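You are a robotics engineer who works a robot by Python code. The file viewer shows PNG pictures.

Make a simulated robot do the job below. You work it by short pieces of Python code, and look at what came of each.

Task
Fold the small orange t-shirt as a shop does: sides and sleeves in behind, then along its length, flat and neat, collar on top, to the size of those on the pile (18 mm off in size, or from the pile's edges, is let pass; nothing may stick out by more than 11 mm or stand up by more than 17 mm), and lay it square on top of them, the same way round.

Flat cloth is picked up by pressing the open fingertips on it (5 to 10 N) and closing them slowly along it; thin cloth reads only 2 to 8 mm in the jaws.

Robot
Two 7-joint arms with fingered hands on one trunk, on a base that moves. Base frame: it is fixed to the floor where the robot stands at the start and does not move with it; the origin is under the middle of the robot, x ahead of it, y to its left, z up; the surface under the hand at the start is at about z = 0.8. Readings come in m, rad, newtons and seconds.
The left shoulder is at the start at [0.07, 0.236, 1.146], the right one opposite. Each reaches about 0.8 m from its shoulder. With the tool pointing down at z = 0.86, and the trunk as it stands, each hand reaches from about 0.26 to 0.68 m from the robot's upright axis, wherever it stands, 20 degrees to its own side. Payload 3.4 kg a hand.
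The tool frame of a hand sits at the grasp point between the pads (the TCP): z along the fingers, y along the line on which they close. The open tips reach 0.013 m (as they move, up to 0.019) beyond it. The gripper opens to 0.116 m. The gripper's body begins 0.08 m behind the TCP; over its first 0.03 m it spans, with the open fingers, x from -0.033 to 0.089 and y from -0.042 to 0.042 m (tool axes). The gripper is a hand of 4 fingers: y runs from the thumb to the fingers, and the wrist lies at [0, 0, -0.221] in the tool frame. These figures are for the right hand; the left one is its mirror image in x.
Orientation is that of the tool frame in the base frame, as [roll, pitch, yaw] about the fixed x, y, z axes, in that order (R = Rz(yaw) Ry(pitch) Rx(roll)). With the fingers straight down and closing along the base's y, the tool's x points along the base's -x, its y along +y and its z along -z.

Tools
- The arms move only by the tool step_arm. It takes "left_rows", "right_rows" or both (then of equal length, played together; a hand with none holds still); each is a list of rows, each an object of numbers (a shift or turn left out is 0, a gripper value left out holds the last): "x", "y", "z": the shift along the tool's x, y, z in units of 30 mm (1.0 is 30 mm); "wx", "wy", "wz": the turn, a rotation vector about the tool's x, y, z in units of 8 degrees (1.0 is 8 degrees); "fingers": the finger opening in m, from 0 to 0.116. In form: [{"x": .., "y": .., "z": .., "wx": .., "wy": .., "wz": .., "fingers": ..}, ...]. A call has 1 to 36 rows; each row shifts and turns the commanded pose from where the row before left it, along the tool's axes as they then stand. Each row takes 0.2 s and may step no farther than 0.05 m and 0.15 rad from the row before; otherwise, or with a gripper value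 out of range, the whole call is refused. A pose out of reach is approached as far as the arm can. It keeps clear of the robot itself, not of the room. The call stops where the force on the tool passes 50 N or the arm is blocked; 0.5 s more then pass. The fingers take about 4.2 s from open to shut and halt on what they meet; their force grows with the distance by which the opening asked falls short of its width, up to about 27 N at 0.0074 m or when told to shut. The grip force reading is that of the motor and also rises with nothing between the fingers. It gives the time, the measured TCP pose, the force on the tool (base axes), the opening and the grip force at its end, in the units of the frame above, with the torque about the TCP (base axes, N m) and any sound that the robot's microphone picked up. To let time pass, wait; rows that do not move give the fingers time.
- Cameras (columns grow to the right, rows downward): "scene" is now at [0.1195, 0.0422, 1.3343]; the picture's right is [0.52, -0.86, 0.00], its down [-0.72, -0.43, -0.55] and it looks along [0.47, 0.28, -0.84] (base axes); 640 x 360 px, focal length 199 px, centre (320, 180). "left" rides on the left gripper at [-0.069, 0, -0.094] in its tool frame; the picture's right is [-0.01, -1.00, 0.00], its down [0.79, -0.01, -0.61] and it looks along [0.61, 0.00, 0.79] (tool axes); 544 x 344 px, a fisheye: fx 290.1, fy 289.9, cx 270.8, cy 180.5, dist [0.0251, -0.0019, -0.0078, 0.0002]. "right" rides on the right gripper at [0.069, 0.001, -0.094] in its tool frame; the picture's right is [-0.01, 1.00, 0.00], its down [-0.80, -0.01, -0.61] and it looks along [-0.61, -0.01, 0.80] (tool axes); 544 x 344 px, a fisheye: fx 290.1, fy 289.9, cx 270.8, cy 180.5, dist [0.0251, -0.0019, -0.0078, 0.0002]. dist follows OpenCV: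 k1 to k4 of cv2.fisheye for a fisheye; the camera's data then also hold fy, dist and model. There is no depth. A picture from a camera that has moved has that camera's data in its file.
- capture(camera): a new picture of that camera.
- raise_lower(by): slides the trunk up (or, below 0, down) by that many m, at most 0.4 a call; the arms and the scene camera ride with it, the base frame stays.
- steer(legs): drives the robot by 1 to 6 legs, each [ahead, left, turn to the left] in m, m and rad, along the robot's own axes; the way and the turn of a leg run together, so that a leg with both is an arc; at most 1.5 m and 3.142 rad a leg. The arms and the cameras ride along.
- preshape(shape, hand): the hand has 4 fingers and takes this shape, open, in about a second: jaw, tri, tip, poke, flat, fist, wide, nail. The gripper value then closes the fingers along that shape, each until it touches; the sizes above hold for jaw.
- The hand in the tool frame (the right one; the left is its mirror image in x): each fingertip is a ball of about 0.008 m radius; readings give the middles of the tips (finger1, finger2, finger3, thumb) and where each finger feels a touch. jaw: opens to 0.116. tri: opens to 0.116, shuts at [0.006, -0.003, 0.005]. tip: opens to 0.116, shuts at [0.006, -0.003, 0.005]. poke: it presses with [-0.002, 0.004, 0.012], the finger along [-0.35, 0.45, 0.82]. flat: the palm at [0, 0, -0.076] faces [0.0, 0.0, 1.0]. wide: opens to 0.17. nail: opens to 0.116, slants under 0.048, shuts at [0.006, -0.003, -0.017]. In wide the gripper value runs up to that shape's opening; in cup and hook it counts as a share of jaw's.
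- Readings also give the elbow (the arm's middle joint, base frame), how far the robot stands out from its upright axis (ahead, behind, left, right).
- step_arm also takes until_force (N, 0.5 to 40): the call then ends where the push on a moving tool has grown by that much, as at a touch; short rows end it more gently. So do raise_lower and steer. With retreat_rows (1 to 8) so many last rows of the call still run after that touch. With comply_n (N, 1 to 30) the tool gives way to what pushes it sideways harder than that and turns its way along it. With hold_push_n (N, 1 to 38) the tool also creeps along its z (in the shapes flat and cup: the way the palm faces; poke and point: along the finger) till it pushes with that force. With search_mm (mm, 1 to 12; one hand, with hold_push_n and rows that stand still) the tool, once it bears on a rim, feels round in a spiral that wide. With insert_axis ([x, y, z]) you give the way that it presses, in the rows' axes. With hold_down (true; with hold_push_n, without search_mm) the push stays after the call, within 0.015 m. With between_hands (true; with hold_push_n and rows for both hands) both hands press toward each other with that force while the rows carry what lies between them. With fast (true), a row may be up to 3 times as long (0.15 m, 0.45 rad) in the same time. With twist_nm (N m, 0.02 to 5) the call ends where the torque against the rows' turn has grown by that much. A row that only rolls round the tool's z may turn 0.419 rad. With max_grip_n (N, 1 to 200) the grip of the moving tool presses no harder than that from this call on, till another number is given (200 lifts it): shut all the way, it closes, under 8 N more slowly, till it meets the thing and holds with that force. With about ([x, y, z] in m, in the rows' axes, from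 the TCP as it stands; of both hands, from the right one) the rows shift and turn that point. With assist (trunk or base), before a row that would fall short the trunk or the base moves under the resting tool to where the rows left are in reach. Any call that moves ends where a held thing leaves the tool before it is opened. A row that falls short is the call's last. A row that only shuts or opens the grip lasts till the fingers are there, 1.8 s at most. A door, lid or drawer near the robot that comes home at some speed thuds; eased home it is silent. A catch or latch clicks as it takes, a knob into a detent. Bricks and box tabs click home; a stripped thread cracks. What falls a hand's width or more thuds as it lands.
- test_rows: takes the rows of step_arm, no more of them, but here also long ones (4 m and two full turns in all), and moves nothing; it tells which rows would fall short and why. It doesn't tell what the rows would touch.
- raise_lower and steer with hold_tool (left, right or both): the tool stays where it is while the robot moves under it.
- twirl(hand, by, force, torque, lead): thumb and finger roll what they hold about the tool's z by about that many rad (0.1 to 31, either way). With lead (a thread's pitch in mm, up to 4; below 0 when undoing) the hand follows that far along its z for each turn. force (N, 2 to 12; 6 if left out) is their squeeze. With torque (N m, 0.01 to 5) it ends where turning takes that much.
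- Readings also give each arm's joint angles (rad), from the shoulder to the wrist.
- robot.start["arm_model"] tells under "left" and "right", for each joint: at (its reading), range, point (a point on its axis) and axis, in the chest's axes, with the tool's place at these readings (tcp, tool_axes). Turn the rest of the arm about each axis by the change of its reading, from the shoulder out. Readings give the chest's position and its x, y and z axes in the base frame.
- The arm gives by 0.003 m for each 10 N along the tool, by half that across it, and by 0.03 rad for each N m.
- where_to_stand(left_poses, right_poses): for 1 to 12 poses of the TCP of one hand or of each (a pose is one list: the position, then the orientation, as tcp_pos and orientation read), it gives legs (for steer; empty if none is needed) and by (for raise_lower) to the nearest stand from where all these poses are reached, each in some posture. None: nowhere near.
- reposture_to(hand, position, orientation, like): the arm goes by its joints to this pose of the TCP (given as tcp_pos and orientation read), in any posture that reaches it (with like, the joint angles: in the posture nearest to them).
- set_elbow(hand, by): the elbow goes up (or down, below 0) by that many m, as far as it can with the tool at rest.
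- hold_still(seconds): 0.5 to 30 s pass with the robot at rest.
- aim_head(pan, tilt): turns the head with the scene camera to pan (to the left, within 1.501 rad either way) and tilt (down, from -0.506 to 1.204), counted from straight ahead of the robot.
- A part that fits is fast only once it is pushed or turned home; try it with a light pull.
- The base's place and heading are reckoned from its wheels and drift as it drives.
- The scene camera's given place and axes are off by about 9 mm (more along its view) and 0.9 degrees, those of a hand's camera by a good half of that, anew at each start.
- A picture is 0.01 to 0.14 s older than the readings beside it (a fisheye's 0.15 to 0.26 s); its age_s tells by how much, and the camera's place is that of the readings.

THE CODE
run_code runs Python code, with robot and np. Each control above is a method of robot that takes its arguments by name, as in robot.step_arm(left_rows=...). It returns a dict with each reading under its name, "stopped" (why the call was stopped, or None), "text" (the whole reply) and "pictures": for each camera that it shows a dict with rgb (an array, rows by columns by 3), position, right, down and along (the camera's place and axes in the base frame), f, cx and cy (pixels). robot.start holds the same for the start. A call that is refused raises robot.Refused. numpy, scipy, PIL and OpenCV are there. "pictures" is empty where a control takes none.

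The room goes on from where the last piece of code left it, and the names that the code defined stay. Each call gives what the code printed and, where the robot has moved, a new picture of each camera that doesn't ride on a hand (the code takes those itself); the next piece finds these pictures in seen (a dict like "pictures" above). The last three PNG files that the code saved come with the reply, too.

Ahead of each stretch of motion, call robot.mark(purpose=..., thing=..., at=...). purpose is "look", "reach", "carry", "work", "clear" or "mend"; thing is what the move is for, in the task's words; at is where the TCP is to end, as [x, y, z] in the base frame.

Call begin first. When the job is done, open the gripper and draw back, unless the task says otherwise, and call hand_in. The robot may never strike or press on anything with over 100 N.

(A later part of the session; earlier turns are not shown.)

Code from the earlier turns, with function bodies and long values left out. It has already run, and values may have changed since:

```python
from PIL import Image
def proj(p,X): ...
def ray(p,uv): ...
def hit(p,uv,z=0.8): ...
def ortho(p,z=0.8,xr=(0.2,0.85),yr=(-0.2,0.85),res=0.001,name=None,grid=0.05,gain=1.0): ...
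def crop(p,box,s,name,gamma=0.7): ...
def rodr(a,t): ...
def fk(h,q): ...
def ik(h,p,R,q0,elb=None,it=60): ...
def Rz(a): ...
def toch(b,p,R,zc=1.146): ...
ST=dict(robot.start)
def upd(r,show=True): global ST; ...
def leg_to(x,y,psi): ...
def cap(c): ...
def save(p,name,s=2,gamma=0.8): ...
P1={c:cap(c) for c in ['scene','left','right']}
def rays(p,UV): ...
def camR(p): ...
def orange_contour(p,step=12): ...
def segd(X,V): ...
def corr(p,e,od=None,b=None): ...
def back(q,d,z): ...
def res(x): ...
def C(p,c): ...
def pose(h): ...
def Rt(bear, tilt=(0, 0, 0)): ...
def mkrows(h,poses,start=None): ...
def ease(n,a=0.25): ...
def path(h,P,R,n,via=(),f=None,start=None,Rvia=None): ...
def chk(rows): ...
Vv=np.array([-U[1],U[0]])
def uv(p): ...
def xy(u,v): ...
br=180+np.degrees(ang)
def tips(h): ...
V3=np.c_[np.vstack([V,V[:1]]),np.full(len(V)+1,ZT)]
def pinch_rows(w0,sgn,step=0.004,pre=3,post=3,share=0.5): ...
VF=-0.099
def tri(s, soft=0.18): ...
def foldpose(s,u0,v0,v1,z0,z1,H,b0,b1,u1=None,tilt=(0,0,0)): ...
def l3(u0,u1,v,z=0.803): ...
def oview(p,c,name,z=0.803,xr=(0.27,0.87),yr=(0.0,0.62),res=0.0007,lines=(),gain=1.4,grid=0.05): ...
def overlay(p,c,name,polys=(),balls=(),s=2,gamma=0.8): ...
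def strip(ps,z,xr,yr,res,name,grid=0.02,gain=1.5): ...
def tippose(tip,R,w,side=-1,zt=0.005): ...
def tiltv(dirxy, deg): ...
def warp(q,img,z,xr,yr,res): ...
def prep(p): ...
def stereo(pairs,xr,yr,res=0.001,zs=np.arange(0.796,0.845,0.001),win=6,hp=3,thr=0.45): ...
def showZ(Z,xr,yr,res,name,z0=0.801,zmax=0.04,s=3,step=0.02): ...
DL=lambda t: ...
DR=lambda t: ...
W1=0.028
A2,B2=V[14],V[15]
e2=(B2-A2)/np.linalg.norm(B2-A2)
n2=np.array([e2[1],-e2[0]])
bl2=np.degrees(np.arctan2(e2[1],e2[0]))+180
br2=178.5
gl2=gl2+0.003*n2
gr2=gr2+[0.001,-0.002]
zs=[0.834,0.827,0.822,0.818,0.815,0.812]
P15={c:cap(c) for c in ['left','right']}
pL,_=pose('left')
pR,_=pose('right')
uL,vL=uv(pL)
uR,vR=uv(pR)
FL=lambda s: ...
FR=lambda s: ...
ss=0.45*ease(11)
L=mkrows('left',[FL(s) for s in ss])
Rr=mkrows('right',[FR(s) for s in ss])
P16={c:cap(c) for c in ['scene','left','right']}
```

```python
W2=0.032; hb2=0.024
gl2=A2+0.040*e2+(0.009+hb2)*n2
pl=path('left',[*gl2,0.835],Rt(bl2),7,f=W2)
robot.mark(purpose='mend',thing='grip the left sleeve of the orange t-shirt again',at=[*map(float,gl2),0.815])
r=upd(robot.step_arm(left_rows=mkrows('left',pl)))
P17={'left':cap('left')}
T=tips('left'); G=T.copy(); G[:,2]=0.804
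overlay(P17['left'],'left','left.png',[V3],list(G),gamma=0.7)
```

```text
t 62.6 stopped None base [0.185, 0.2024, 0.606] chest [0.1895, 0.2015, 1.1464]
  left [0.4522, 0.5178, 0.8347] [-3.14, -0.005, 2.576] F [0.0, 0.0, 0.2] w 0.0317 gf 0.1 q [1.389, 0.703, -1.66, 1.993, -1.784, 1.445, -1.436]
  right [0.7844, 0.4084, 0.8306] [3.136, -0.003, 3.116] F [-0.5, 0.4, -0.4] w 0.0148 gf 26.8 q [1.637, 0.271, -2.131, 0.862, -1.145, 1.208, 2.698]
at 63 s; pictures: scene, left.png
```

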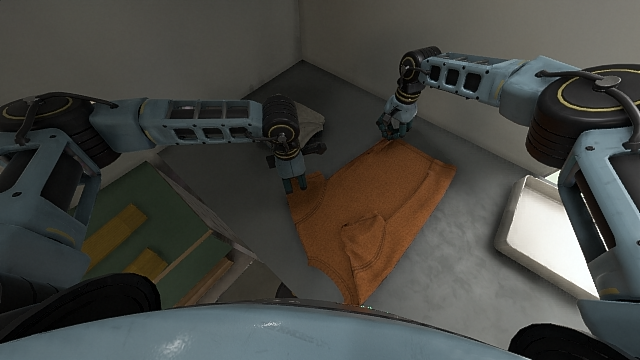

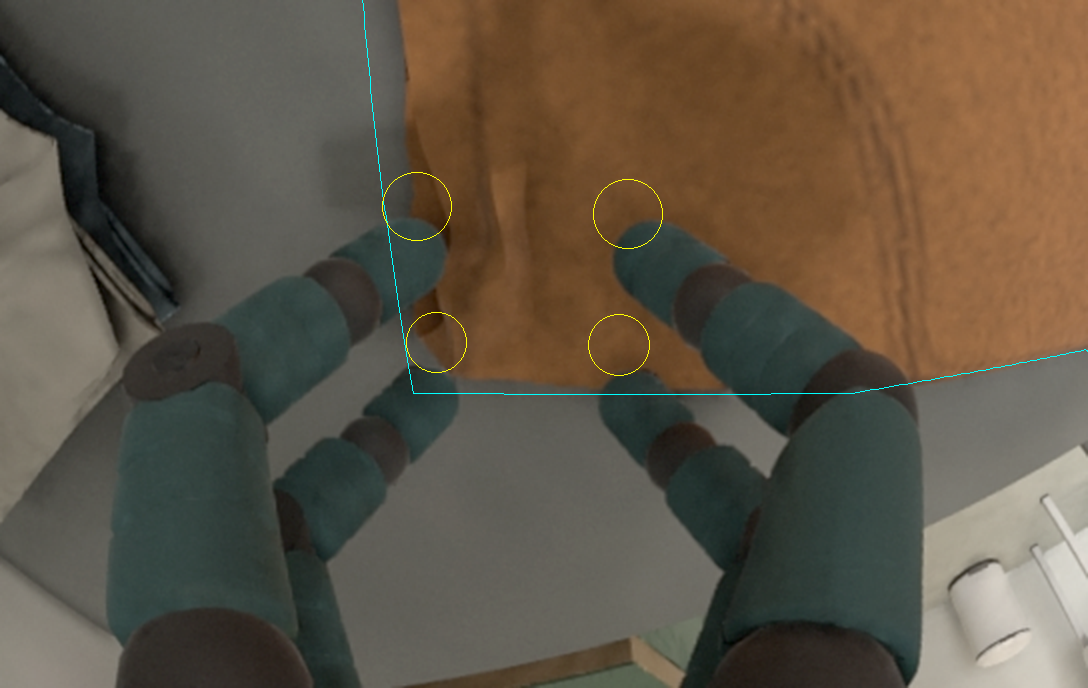

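```python
gl2=gl2+0.002*n2+0.002*e2
L=mkrows('left',[([*gl2,z],Rt(bl2),None) for z in [0.827,0.821,0.817,0.8145]])
r=upd(robot.step_arm(left_rows=L),False)
r=upd(robot.step_arm(left_rows=pinch_rows(W2,-1,share=0.35),hold_push_n=7))
P18={'left':cap('left')}; save(P18['left'],'left.png',gamma=0.7); print(ST['left_fingertips'])
```

```text
t 70.4 stopped None base [0.185, 0.2024, 0.606] chest [0.1895, 0.2014, 1.1464]
  left [0.4485, 0.5067, 0.8123] [3.135, 0.007, 2.574] F [2.5, 2.9, 7.4] w 0.014 gf 26.8 q [1.346, 0.689, -1.691, 2.004, -1.854, 1.403, -1.396]
  right [0.7844, 0.4083, 0.8305] [3.136, -0.003, 3.116] F [-0.8, 0.7, -0.4] w 0.0134 gf 27.0 q [1.637, 0.271, -2.131, 0.862, -1.145, 1.208, 2.698]
[[-0.0187, 0.0059, 0.0], [0.019, 0.0084, 0.0009], [0.0188, -0.0078, 0.0007], [-0.0177, -0.0094, 0.0027]]
at 71 s; pictures: scene, left.png
```

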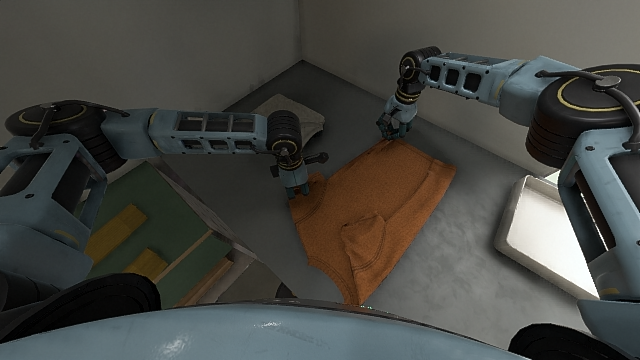

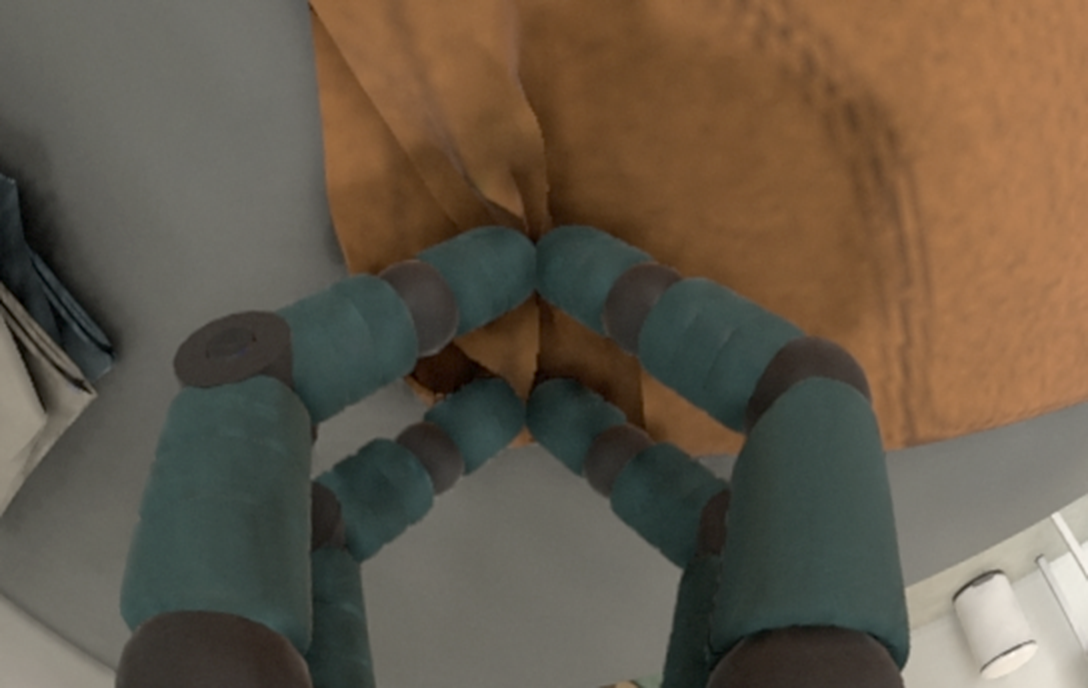

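```python
pL,_=pose('left'); uL,vL=uv(pL); print(uL,vL)
FL=lambda s:foldpose(s,uL,vL,-0.025,0.815,0.828,0.112,bl2,2*br-bl2,u1=uL-0.002)
ss=0.55*ease(13)
L=mkrows('left',[FL(s) for s in ss]); Rr=mkrows('right',[FR(0.16+s*(0.39/0.55)) for s in ss]); print(chk(L),chk(Rr))
robot.mark(purpose='work',thing='fold the left side and sleeve of the orange t-shirt in',at=[*map(float,FL(1)[0])])
r=upd(robot.step_arm(left_rows=L,right_rows=Rr))
P19={c:cap(c) for c in ['scene','left','right']}
crop(P19['scene'],(240,90,480,310),5,'scene.png',0.7)
for c in ['left','right']: save(P19[c],c+'.png',gamma=0.7)
```

```text
0.13292406360009865 0.22597033724813742
(np.float64(0.020419954920628487), np.float64(0.0602737095896572)) (np.float64(0.006687716010273531), np.float64(0.00637281727386515))
t 74.0 stopped None base [0.185, 0.2024, 0.606] chest [0.1898, 0.2007, 1.1464]
  left [0.4447, 0.3675, 0.9285] [-3.138, -0.002, -3.108] F [0.2, 0.4, 0.3] w 0.0127 gf 26.9 q [1.482, 0.316, -1.489, 2.094, -1.616, 1.658, -0.374]
  right [0.7836, 0.3595, 0.8671] [-3.14, 0.002, 3.115] F [-0.1, 0.4, 0.0] w 0.0134 gf 25.7 q [1.791, 0.48, -2.161, 1.178, -1.187, 1.211, 2.773]
at 75 s; pictures: scene, scene.png, left.png, right.png
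```

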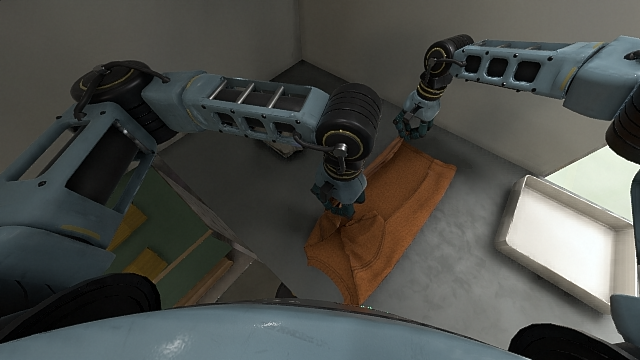

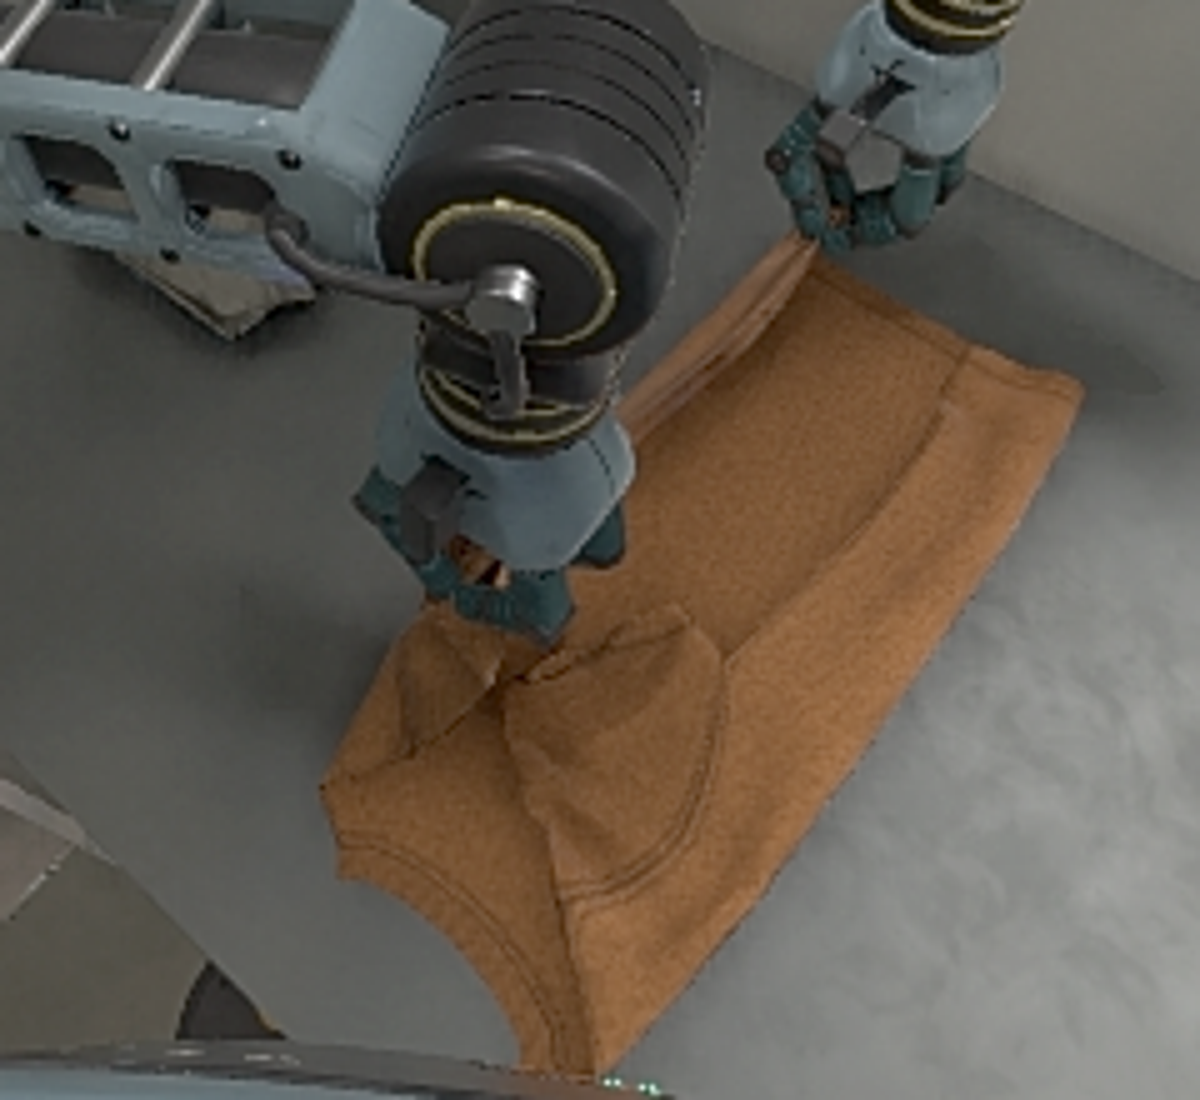

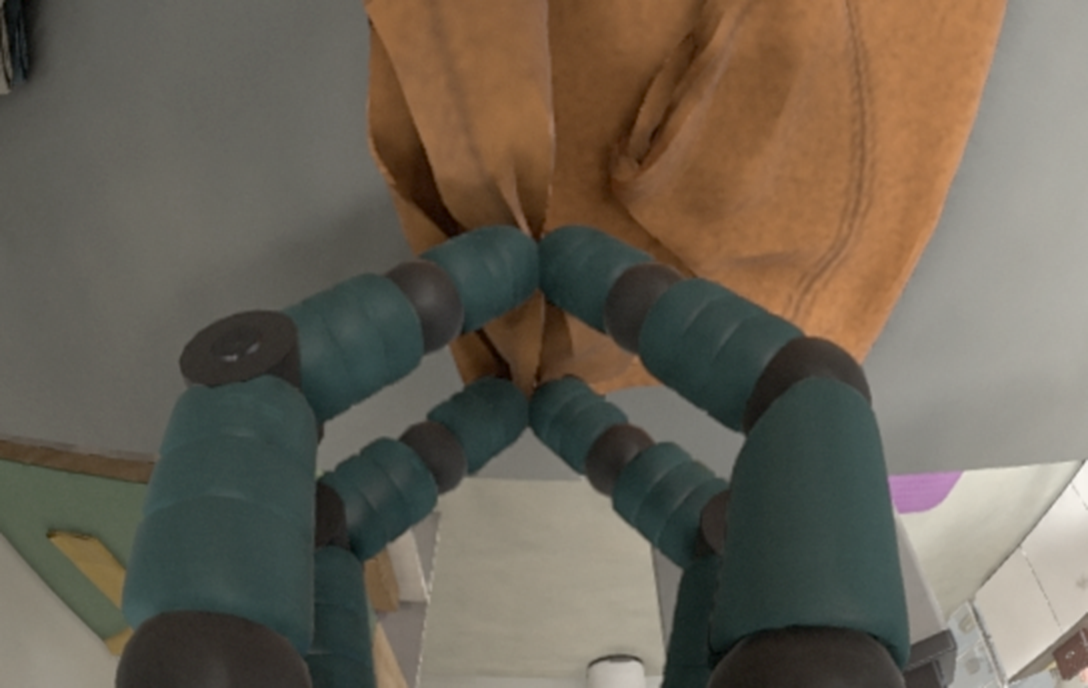

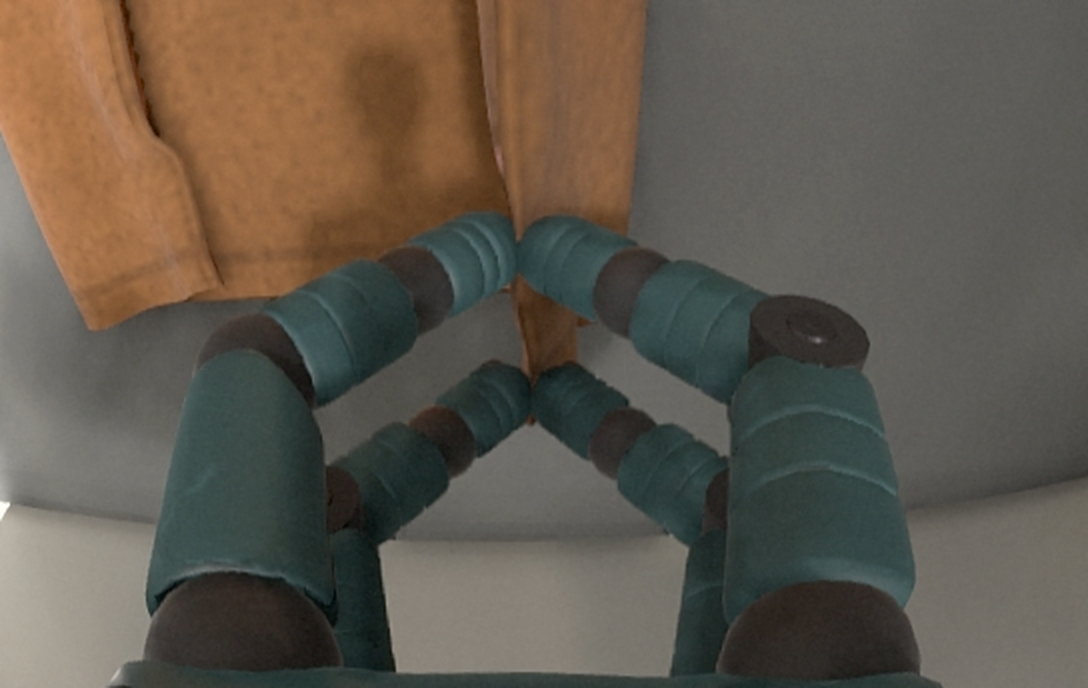

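```python
ss=0.55+0.40*ease(9)
L=mkrows('left',[FL(s) for s in ss]); Rr=mkrows('right',[FR(s) for s in ss]); print(chk(L),chk(Rr))
r=upd(robot.step_arm(left_rows=L,right_rows=Rr))
P20={c:cap(c) for c in ['scene','left','right']}
TP=[[0.34,0.379,0.808],[0.55,0.372,0.808],[0.82,0.366,0.808]]
oview(P20['scene'],'scene','a.png',z=0.812,lines=[TP],gain=1.8,yr=(0.1,0.5),res=0.0006)
for c in ['left','right']: overlay(P20[c],c,c+'.png',[TP],gamma=0.7)
```

```text
(np.float64(0.020292805960051664), np.float64(0.06319568816564959)) (np.float64(0.009537223444850395), np.float64(0.0025900178872978238))
t 81.3 stopped None base [0.185, 0.2024, 0.606] chest [0.19, 0.1999, 1.1464]
  left [0.4415, 0.269, 0.8408] [3.138, -0.003, -2.665] F [-0.1, 0.4, 0.5] w 0.012 gf 27.1 q [1.326, -0.016, -1.689, 1.92, -1.838, 1.553, 0.251]
  right [0.7832, 0.3111, 0.8264] [3.142, 0.0, 3.117] F [-0.2, 0.3, 0.0] w 0.0134 gf 26.6 q [1.772, 0.618, -2.218, 1.326, -1.258, 1.11, 2.786]
at 82 s; pictures: scene, a.png, left.png, right.png
```

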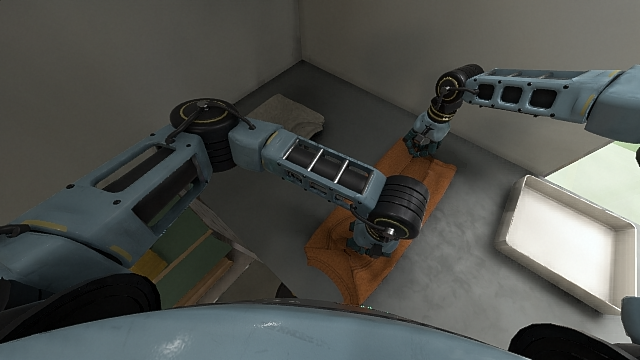

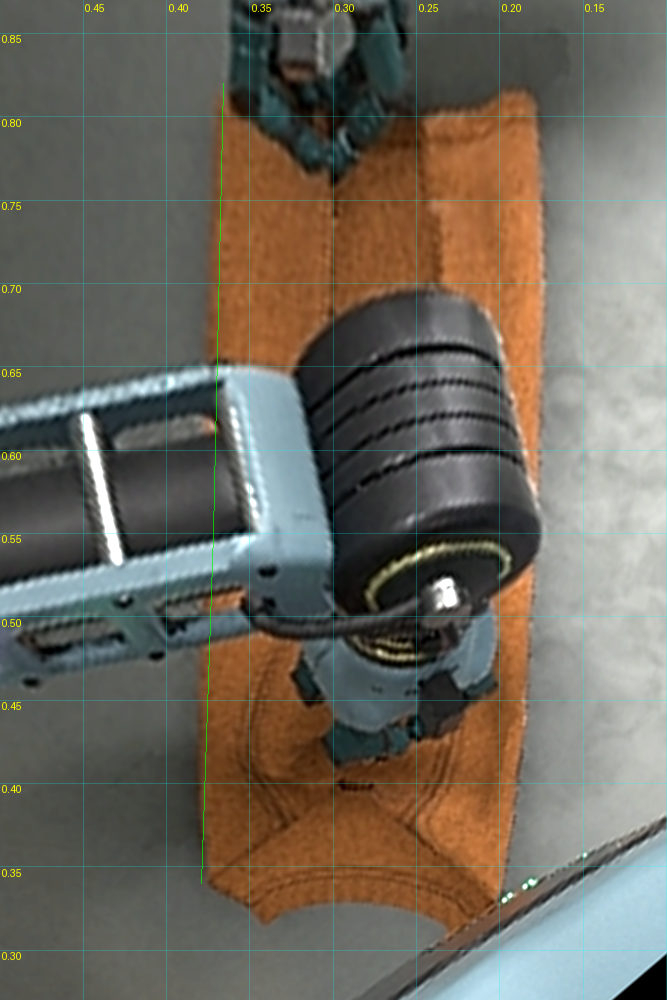

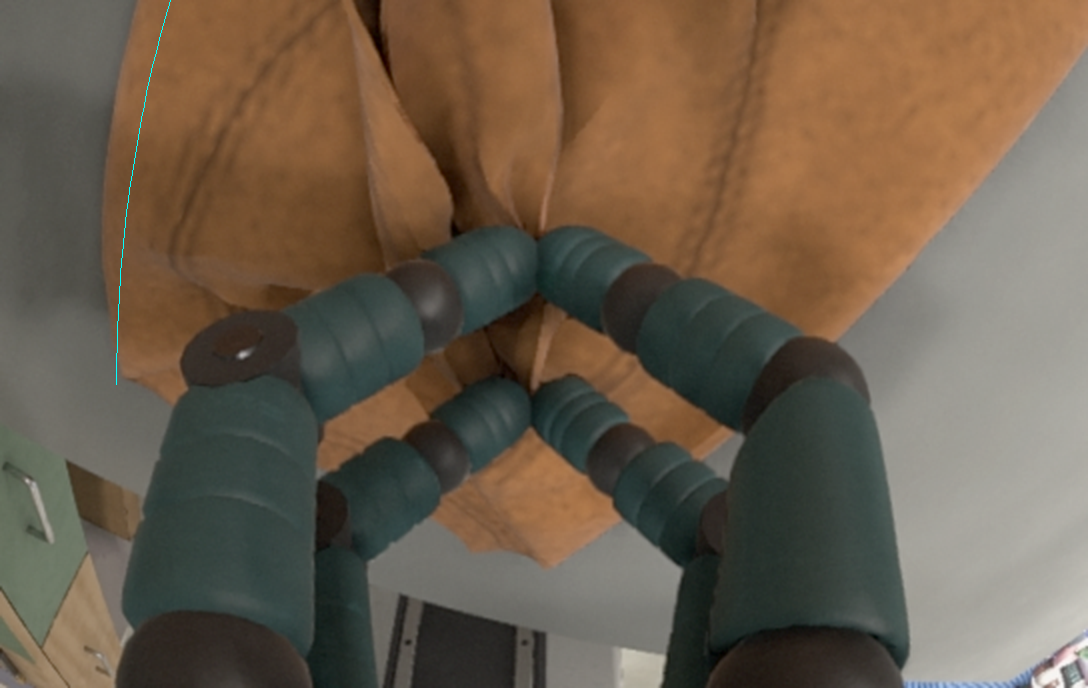

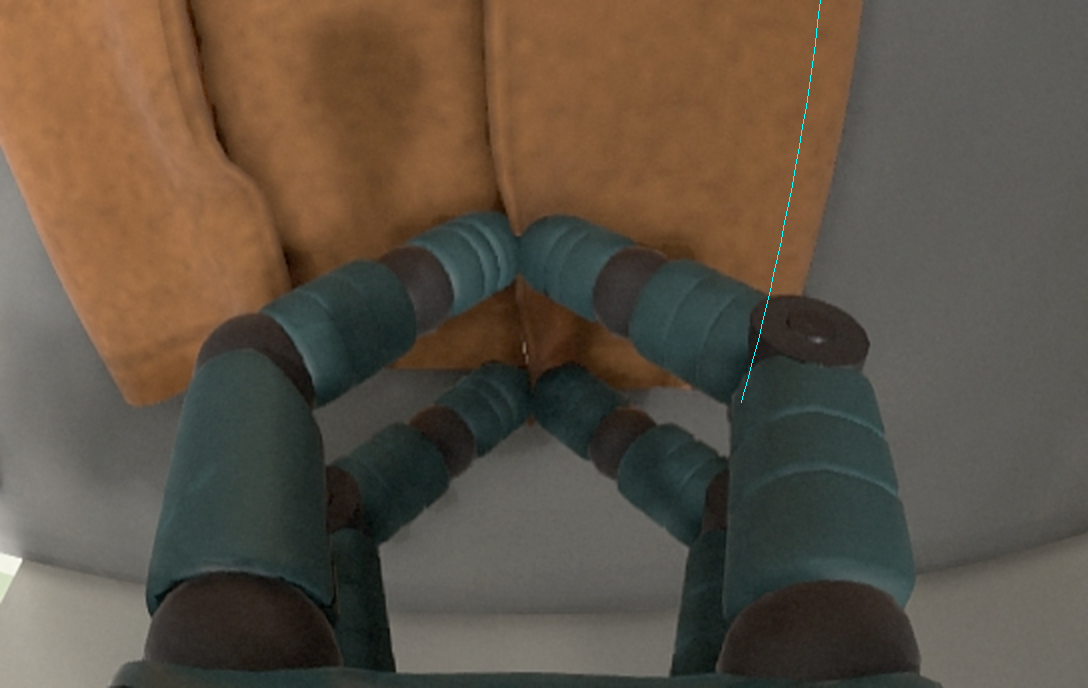

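```python
bL=2*br-bl2
nL=np.array([np.cos(np.radians(bL+90)),np.sin(np.radians(bL+90))]); print(nL)
eL=np.array(FL(1)[0][:2]); eR=xy(0.471,0.025)
pl=[([*FL(0.975)[0][:2],0.834],Rt(bL-1),0.0),([*eL,0.829],Rt(bL),0.0),([*eL,0.827],Rt(bL),0.0)]
pr=[([*xy(0.471,0.031),0.824],Rt(br2),0.0),([*eR,0.822],Rt(br2),0.0),([*eR,0.821],Rt(br2),0.0)]
r=upd(robot.step_arm(left_rows=mkrows('left',pl),right_rows=mkrows('right',pr)))
P21={c:cap(c) for c in ['scene','left','right']}
pl=[];pr=[]
for k,(w,d,dz) in enumerate([(0.005,0.001,0),(0.010,0.003,0),(0.015,0.005,0),(0.020,0.008,0.001),(0.025,0.011,0.003),(0.030,0.014,0.006),(0.030,0.019,0.012),(0.030,0.023,0.024),(0.030,0.026,0.04),(0.030,0.027,0.052),(0.030,0.027,0.058)]):
    pl.append(([*(eL+d*nL),0.827+dz],Rt(bL),w)); pr.append(([*(eR-0.6*d*Vv),0.821+dz],Rt(br2),w))
print(robot.test_rows(left_rows=mkrows('left',pl),right_rows=mkrows('right',pr))['text'])
robot.mark(purpose='clear',thing='folded left side of the orange t-shirt',at=[*map(float,pl[-1][0])])
r=upd(robot.step_arm(left_rows=mkrows('left',pl),right_rows=mkrows('right',pr)))
P22={c:cap(c) for c in ['scene','left','right']}
oview(P22['scene'],'scene','a.png',z=0.812,lines=[TP],gain=1.8,yr=(0.1,0.5),res=0.0006)
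for c in ['left','right']: overlay(P22[c],c,c+'.png',[TP],gamma=0.7)
```

```text
[ 0.505  -0.8631]
t 86.3 stopped None base [0.185, 0.2024, 0.606] chest [0.19, 0.2, 1.1464]
  left [0.4418, 0.2565, 0.8267] [3.14, 0.005, -2.611] F [0.4, 0.5, 0.3] w 0.012 gf 27.3 q [1.299, -0.058, -1.721, 1.885, -1.878, 1.534, 0.321]
  right [0.7823, 0.2998, 0.8213] [3.142, 0.0, 3.115] F [-0.5, 0.2, -0.2] w 0.0134 gf 26.7 q [1.775, 0.653, -2.231, 1.363, -1.276, 1.093, 2.789]
every row is in reach
left fingertips at the last pose, as now bent (base frame): [[0.469, 0.246, 0.884], [0.435, 0.229, 0.883], [0.443, 0.216, 0.883], [0.475, 0.234, 0.883]]
right fingertips at the last pose, as now bent (base frame): [[0.763, 0.288, 0.879], [0.801, 0.288, 0.878], [0.801, 0.274, 0.877], [0.763, 0.273, 0.877]]
t 89.0 stopped None base [0.185, 0.2024, 0.606] chest [0.1901, 0.1995, 1.1464]
  left [0.4557, 0.2318, 0.8847] [3.142, -0.005, -2.611] F [0.1, 0.4, 0.0] w 0.0314 gf 0.1 q [1.368, -0.159, -1.587, 1.819, -1.759, 1.634, 0.325]
  right [0.7819, 0.2826, 0.879] [3.142, 0.0, 3.115] F [-0.7, 0.4, -0.4] w 0.0307 gf 0.1 q [1.911, 0.749, -2.213, 1.471, -1.269, 1.206, 2.791]
at 89 s; pictures: scene, a.png, left.png, right.png
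```

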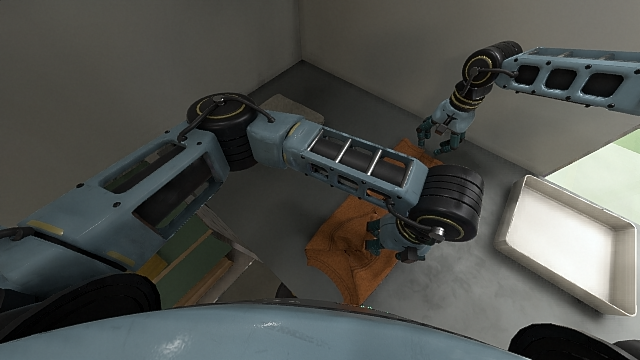

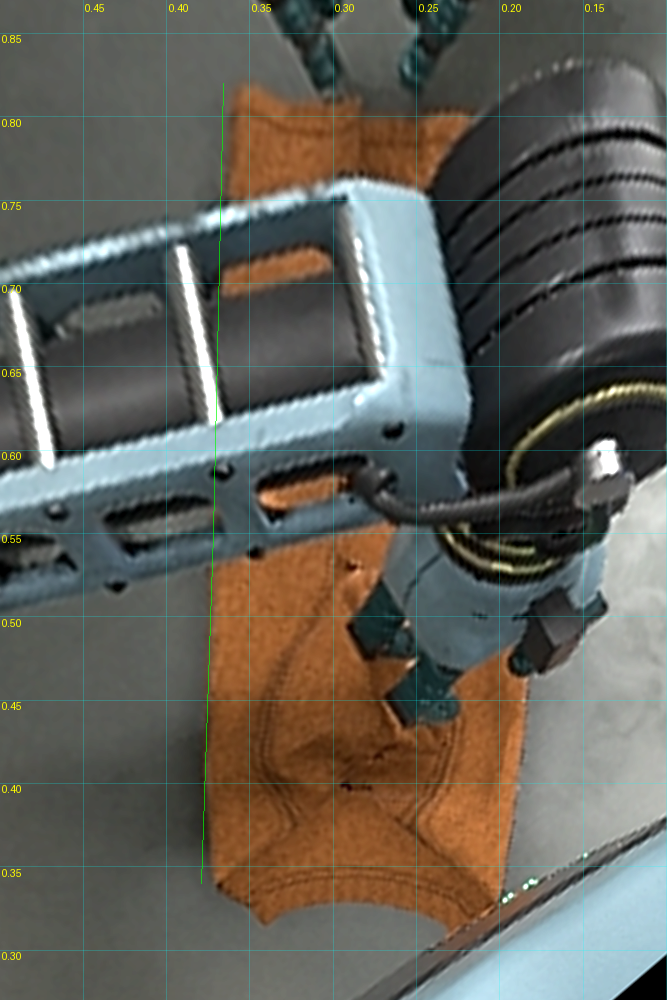

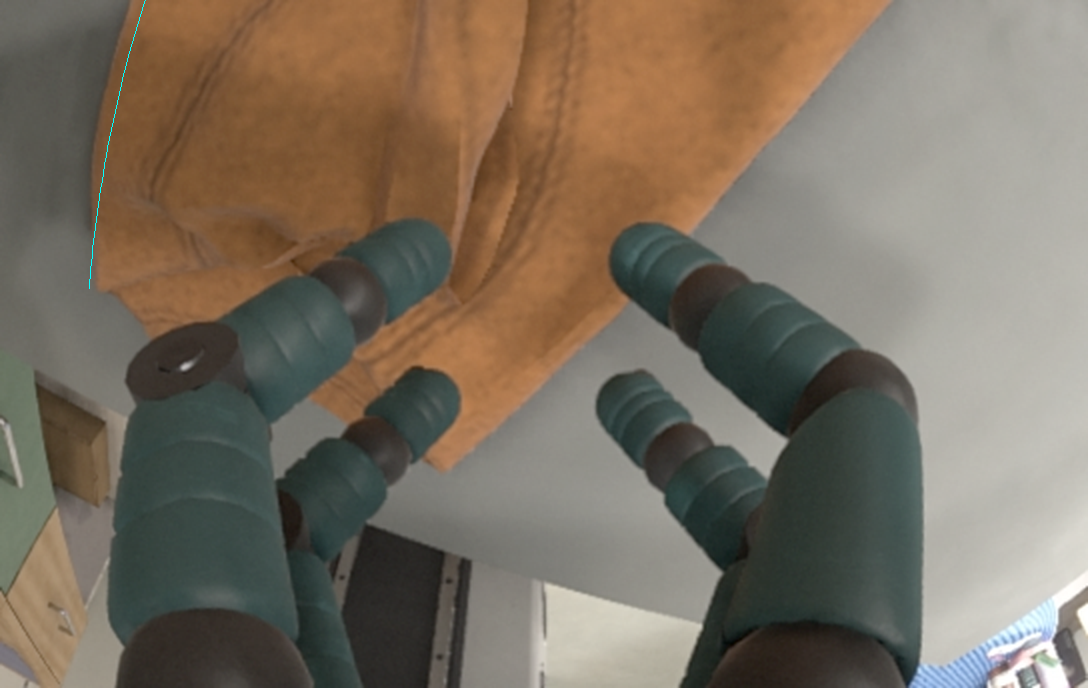

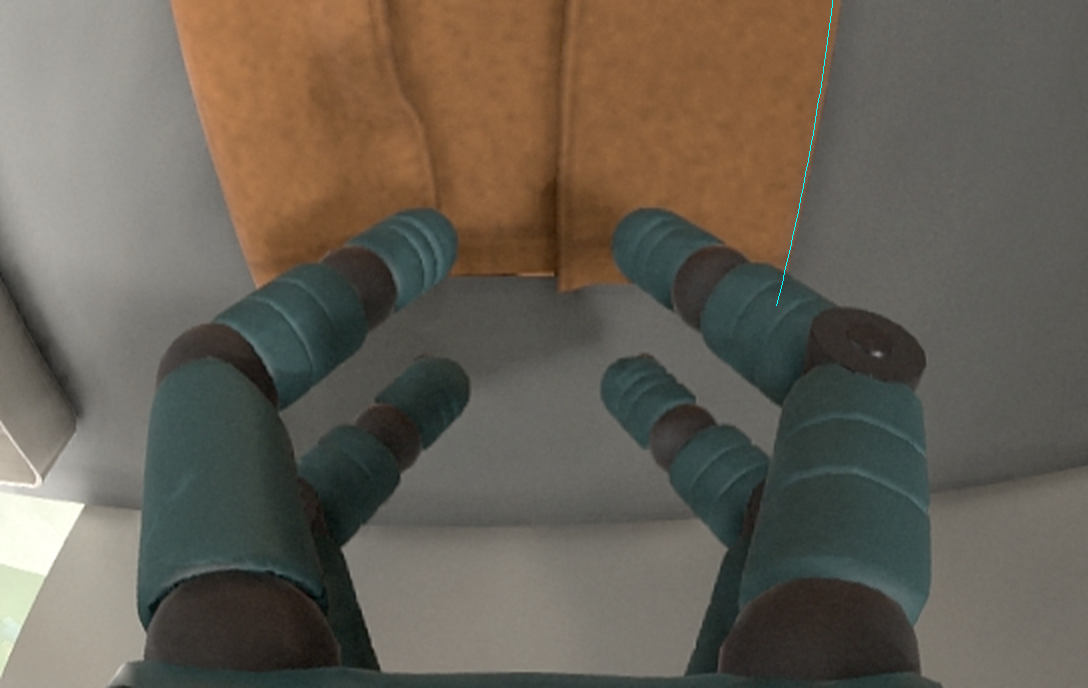

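```python
b=ST['robot x, y, heading']; hd=np.degrees(b[2])
def w_(rel): return np.r_[np.array(b[:2])+Rz(b[2])[:2,:2]@np.array(rel[:2]),rel[2]]
W3=0.026
pl=path('left',w_([0.565,0.10,0.96]),Rt(hd+359),28,f=W3,via=[w_([0.40,0.04,0.95])],Rvia=[Rt((bL+hd+359)/2)])
pr=path('right',w_([0.565,-0.10,0.96]),Rt(hd+179),28,f=W3)
L=mkrows('left',pl); Rr=mkrows('right',pr); print(chk(L),chk(Rr))
t=robot.test_rows(left_rows=L,right_rows=Rr)['text']; print(t)
# the rest, tested in the robot's present axes
def Rfold(h,th,tau,R0):
    s=1 if h=='left' else -1
    Rx=lambda a:rodr([1,0,0],np.radians(a))
    return Rx(s*(90-tau))@rodr([0,1,0],-np.radians(th))@Rx(-s*90)@R0
Q=Rz(b[2]); T={}
for h,s,R0,p0 in [('left',1,Rt(359),pl),('right',-1,Rt(179),pr)]:
    T[h]=[p0[13],p0[-1],(w_([0.597,s*0.085,0.815]),Q@R0,None),(w_([0.597,s*0.076,0.812]),Q@R0,0.0)]
    for th,tau,xx,z in [(40,35,0.53,0.93),(80,60,0.425,1.0),(135,50,0.33,0.95),(180,28,0.255,0.83)]:
        T[h].append((w_([xx,s*0.085,z]),Q@Rfold(h,th,tau,R0),None))
print(robot.test_rows(left_rows=mkrows('left',T['left']),right_rows=mkrows('right',T['right']))['text'])
print(Rfold('left',90,60,Rt(359)).round(2))
```

```text
(np.float64(0.019998472984148495), np.float64(0.14874436792469437)) (np.float64(0.00902124293493445), np.float64(0.028586516824251344))
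every row is in reach
left fingertips at the last pose, as now bent (base frame): [[0.59, 0.577, 0.956], [0.622, 0.598, 0.956], [0.596, 0.636, 0.956], [0.565, 0.616, 0.956]]
right fingertips at the last pose, as now bent (base frame): [[0.678, 0.45, 0.956], [0.71, 0.471, 0.956], [0.735, 0.433, 0.956], [0.704, 0.412, 0.956]]
left hand would fall short: row 8 (row 8: joint 4 at its end (1 is at the shoulder); short by 0.024 m and 0.14 rad; the last pose is in reach with the trunk moved by 0.05 m; with assist the robot looks for a place from which the rows are in reach)
right hand would fall short: row 8 (row 8: joint 4 at its end (1 is at the shoulder); short by 0.032 m and 0.192 rad; the last pose is in reach with the trunk moved by 0.2 m; with assist the robot looks for a place from which the rows are in reach)
left fingertips at the last pose, as now bent (base frame): [[0.352, 0.444, 0.815], [0.321, 0.423, 0.815], [0.343, 0.389, 0.837], [0.374, 0.41, 0.837]]
right fingertips at the last pose, as now bent (base frame): [[0.469, 0.273, 0.816], [0.437, 0.253, 0.815], [0.415, 0.286, 0.838], [0.446, 0.307, 0.837]]
[[-0.02 -1.    0.  ]
 [-0.5   0.01 -0.87]
 [ 0.87 -0.02 -0.5 ]]
at 89 s; pictures: scene
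```

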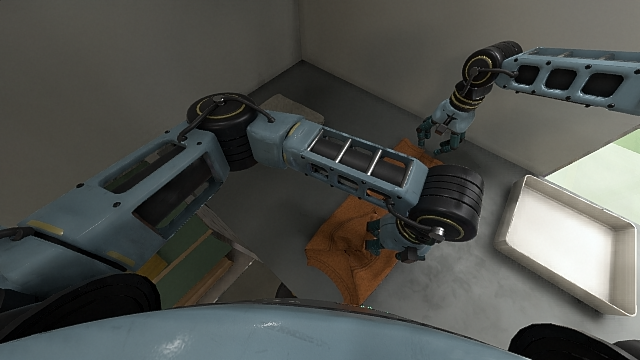

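```python
for xe in [0.28,0.295,0.31]:
    for h in T: T[h][-1]=(w_([xe,(1 if h=='left' else -1)*0.085,0.83]),T[h][-1][1],None)
    t2=robot.test_rows(left_rows=mkrows('left',T['left']),right_rows=mkrows('right',T['right']))['text']; print(xe,t2.split('\n')[:2])
robot.mark(purpose='reach',thing='both hem corners of the orange t-shirt',at=[0.78,0.357,0.815])
r=upd(robot.step_arm(left_rows=L,right_rows=Rr))
P23={c:cap(c) for c in ['scene','left','right']}
leg=leg_to(0.185,0.272,0.0); print(leg)
r=upd(robot.steer(legs=[leg]))
P24={c:cap(c) for c in ['scene','left','right']}
save(P23['left'],'a.png',gamma=0.6); save(P24['left'],'b.png',gamma=0.7)
oview(P24['scene'],'scene','c.png',z=0.812,lines=[TP],gain=1.8,yr=(0.1,0.5),res=0.0006)
```

```text
0.28 ['every row is in reach', 'left fingertips at the last pose, as now bent (base frame): [[0.373, 0.458, 0.815], [0.341, 0.437, 0.815], [0.364, 0.403, 0.837], [0.394, 0.424, 0.837]]']
0.295 ['every row is in reach', 'left fingertips at the last pose, as now bent (base frame): [[0.385, 0.467, 0.816], [0.354, 0.446, 0.815], [0.376, 0.412, 0.837], [0.407, 0.432, 0.837]]']
0.31 ['every row is in reach', 'left fingertips at the last pose, as now bent (base frame): [[0.398, 0.475, 0.816], [0.366, 0.454, 0.815], [0.388, 0.42, 0.837], [0.419, 0.441, 0.837]]']
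t 95.9 stopped None base [0.185, 0.2024, 0.606] chest [0.1899, 0.2016, 1.148]
  left [0.5929, 0.6068, 0.9598] [3.138, 0.0, 0.585] F [-0.1, -0.5, 0.2] w 0.0258 gf 0.0 q [1.511, 0.349, -1.353, 1.185, -1.698, 1.726, 2.367]
  right [0.7066, 0.4419, 0.9603] [-3.142, -0.002, -2.552] F [-0.9, -0.1, -0.6] w 0.0262 gf 0.0 q [1.902, 0.293, -2.007, 1.178, -1.145, 1.398, 2.365]
[0.021088800000000008, 0.06745687946757771, -0.606]
t 98.0 stopped None base [0.1842, 0.2673, 0.005] chest [0.1895, 0.2694, 1.148]
  left [0.7514, 0.373, 0.9601] [3.138, 0.0, -0.021] F [0.4, 0.1, 0.1] w 0.0258 gf 0.0 q [1.511, 0.347, -1.354, 1.185, -1.698, 1.726, 2.367]
  right [0.7512, 0.1729, 0.9606] [-3.142, -0.002, 3.126] F [-0.2, 0.2, -0.3] w 0.0262 gf 0.1 q [1.902, 0.295, -2.007, 1.178, -1.145, 1.398, 2.365]
at 98 s; pictures: scene, a.png, b.png, c.png
```

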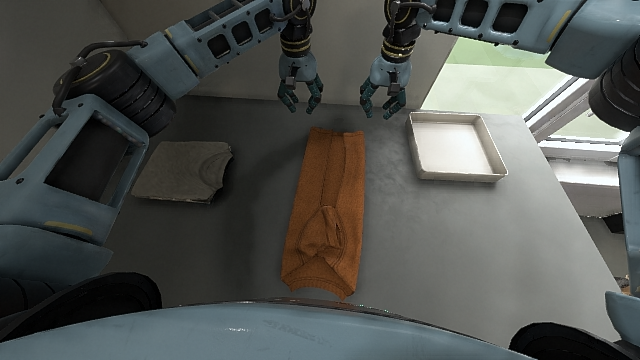

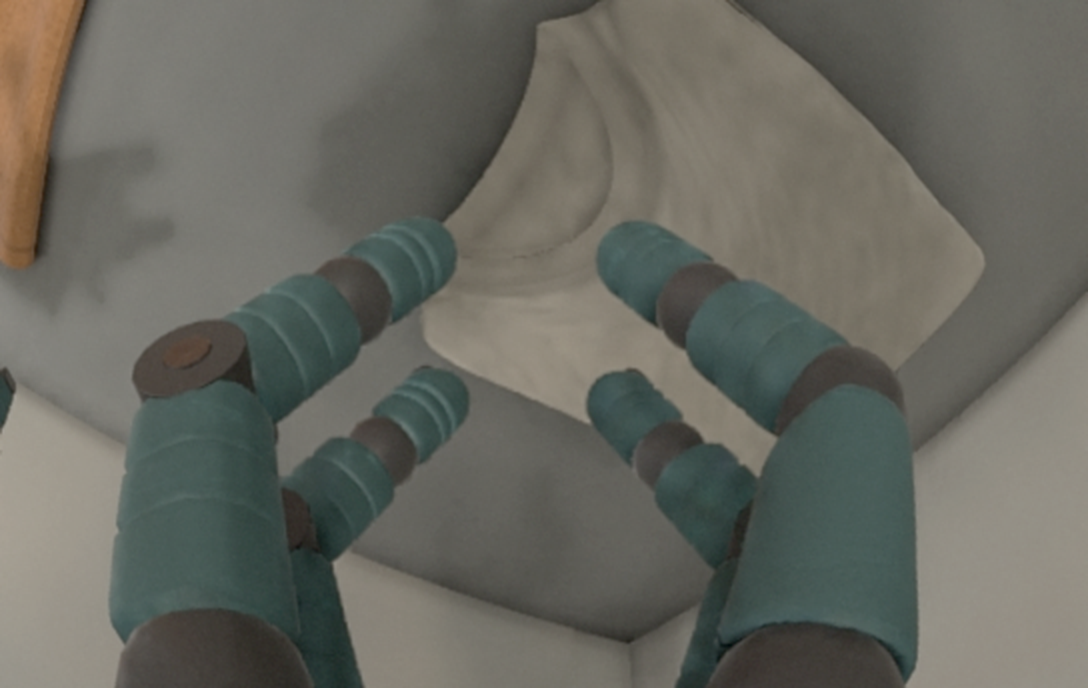

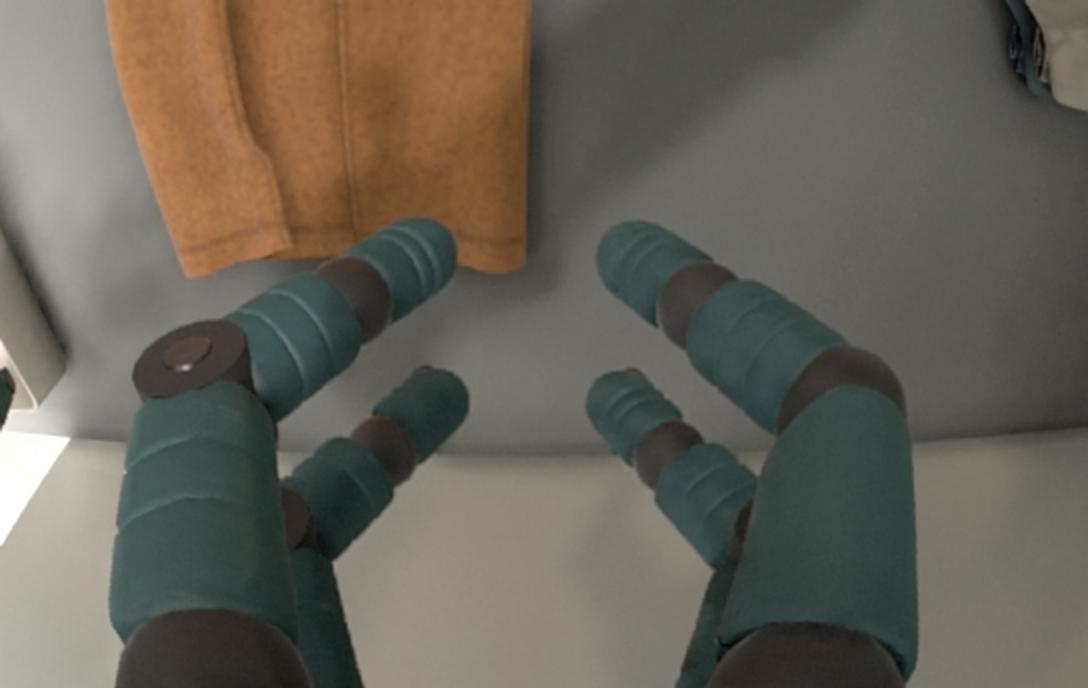

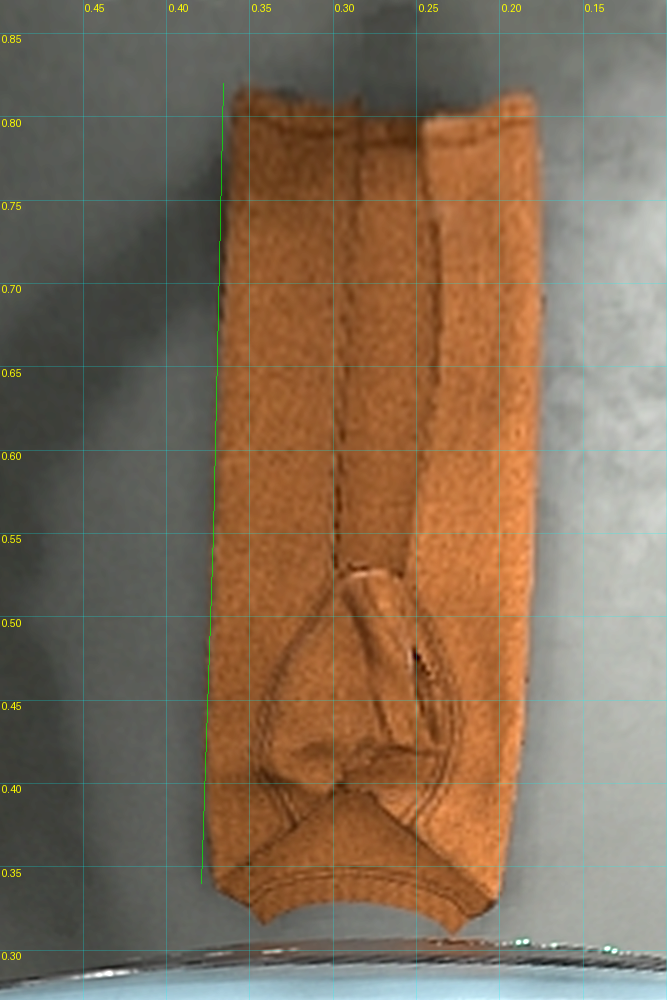

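```python
ims=[strip([(P23['left'],'left'),(P24['scene'],'scene'),(P1['scene'],'scene')],z,(0.47,0.73),(0.54,0.86),0.0007,None,gain=2.0) for z in [0.83,0.838]]
Image.fromarray(np.vstack(ims)).save('a.png')
ims=[strip([(P22['left'],'left'),(P24['scene'],'scene')],z,(0.33,0.55),(0.17,0.39),0.0006,None,gain=1.5) for z in [0.815,0.825,0.835]]
Image.fromarray(np.vstack(ims)).save('b.png')
xr,yr=(0.64,0.84),(0.14,0.40)
Z,S=stereo([(P24['left'],'left'),(P24['right'],'right')],xr,yr,zs=np.arange(0.792,0.845,0.001),thr=0.3,win=6); showZ(Z,xr,yr,0.001,'c.png')
```

```text
at 98 s; pictures: a.png, b.png, c.png
```

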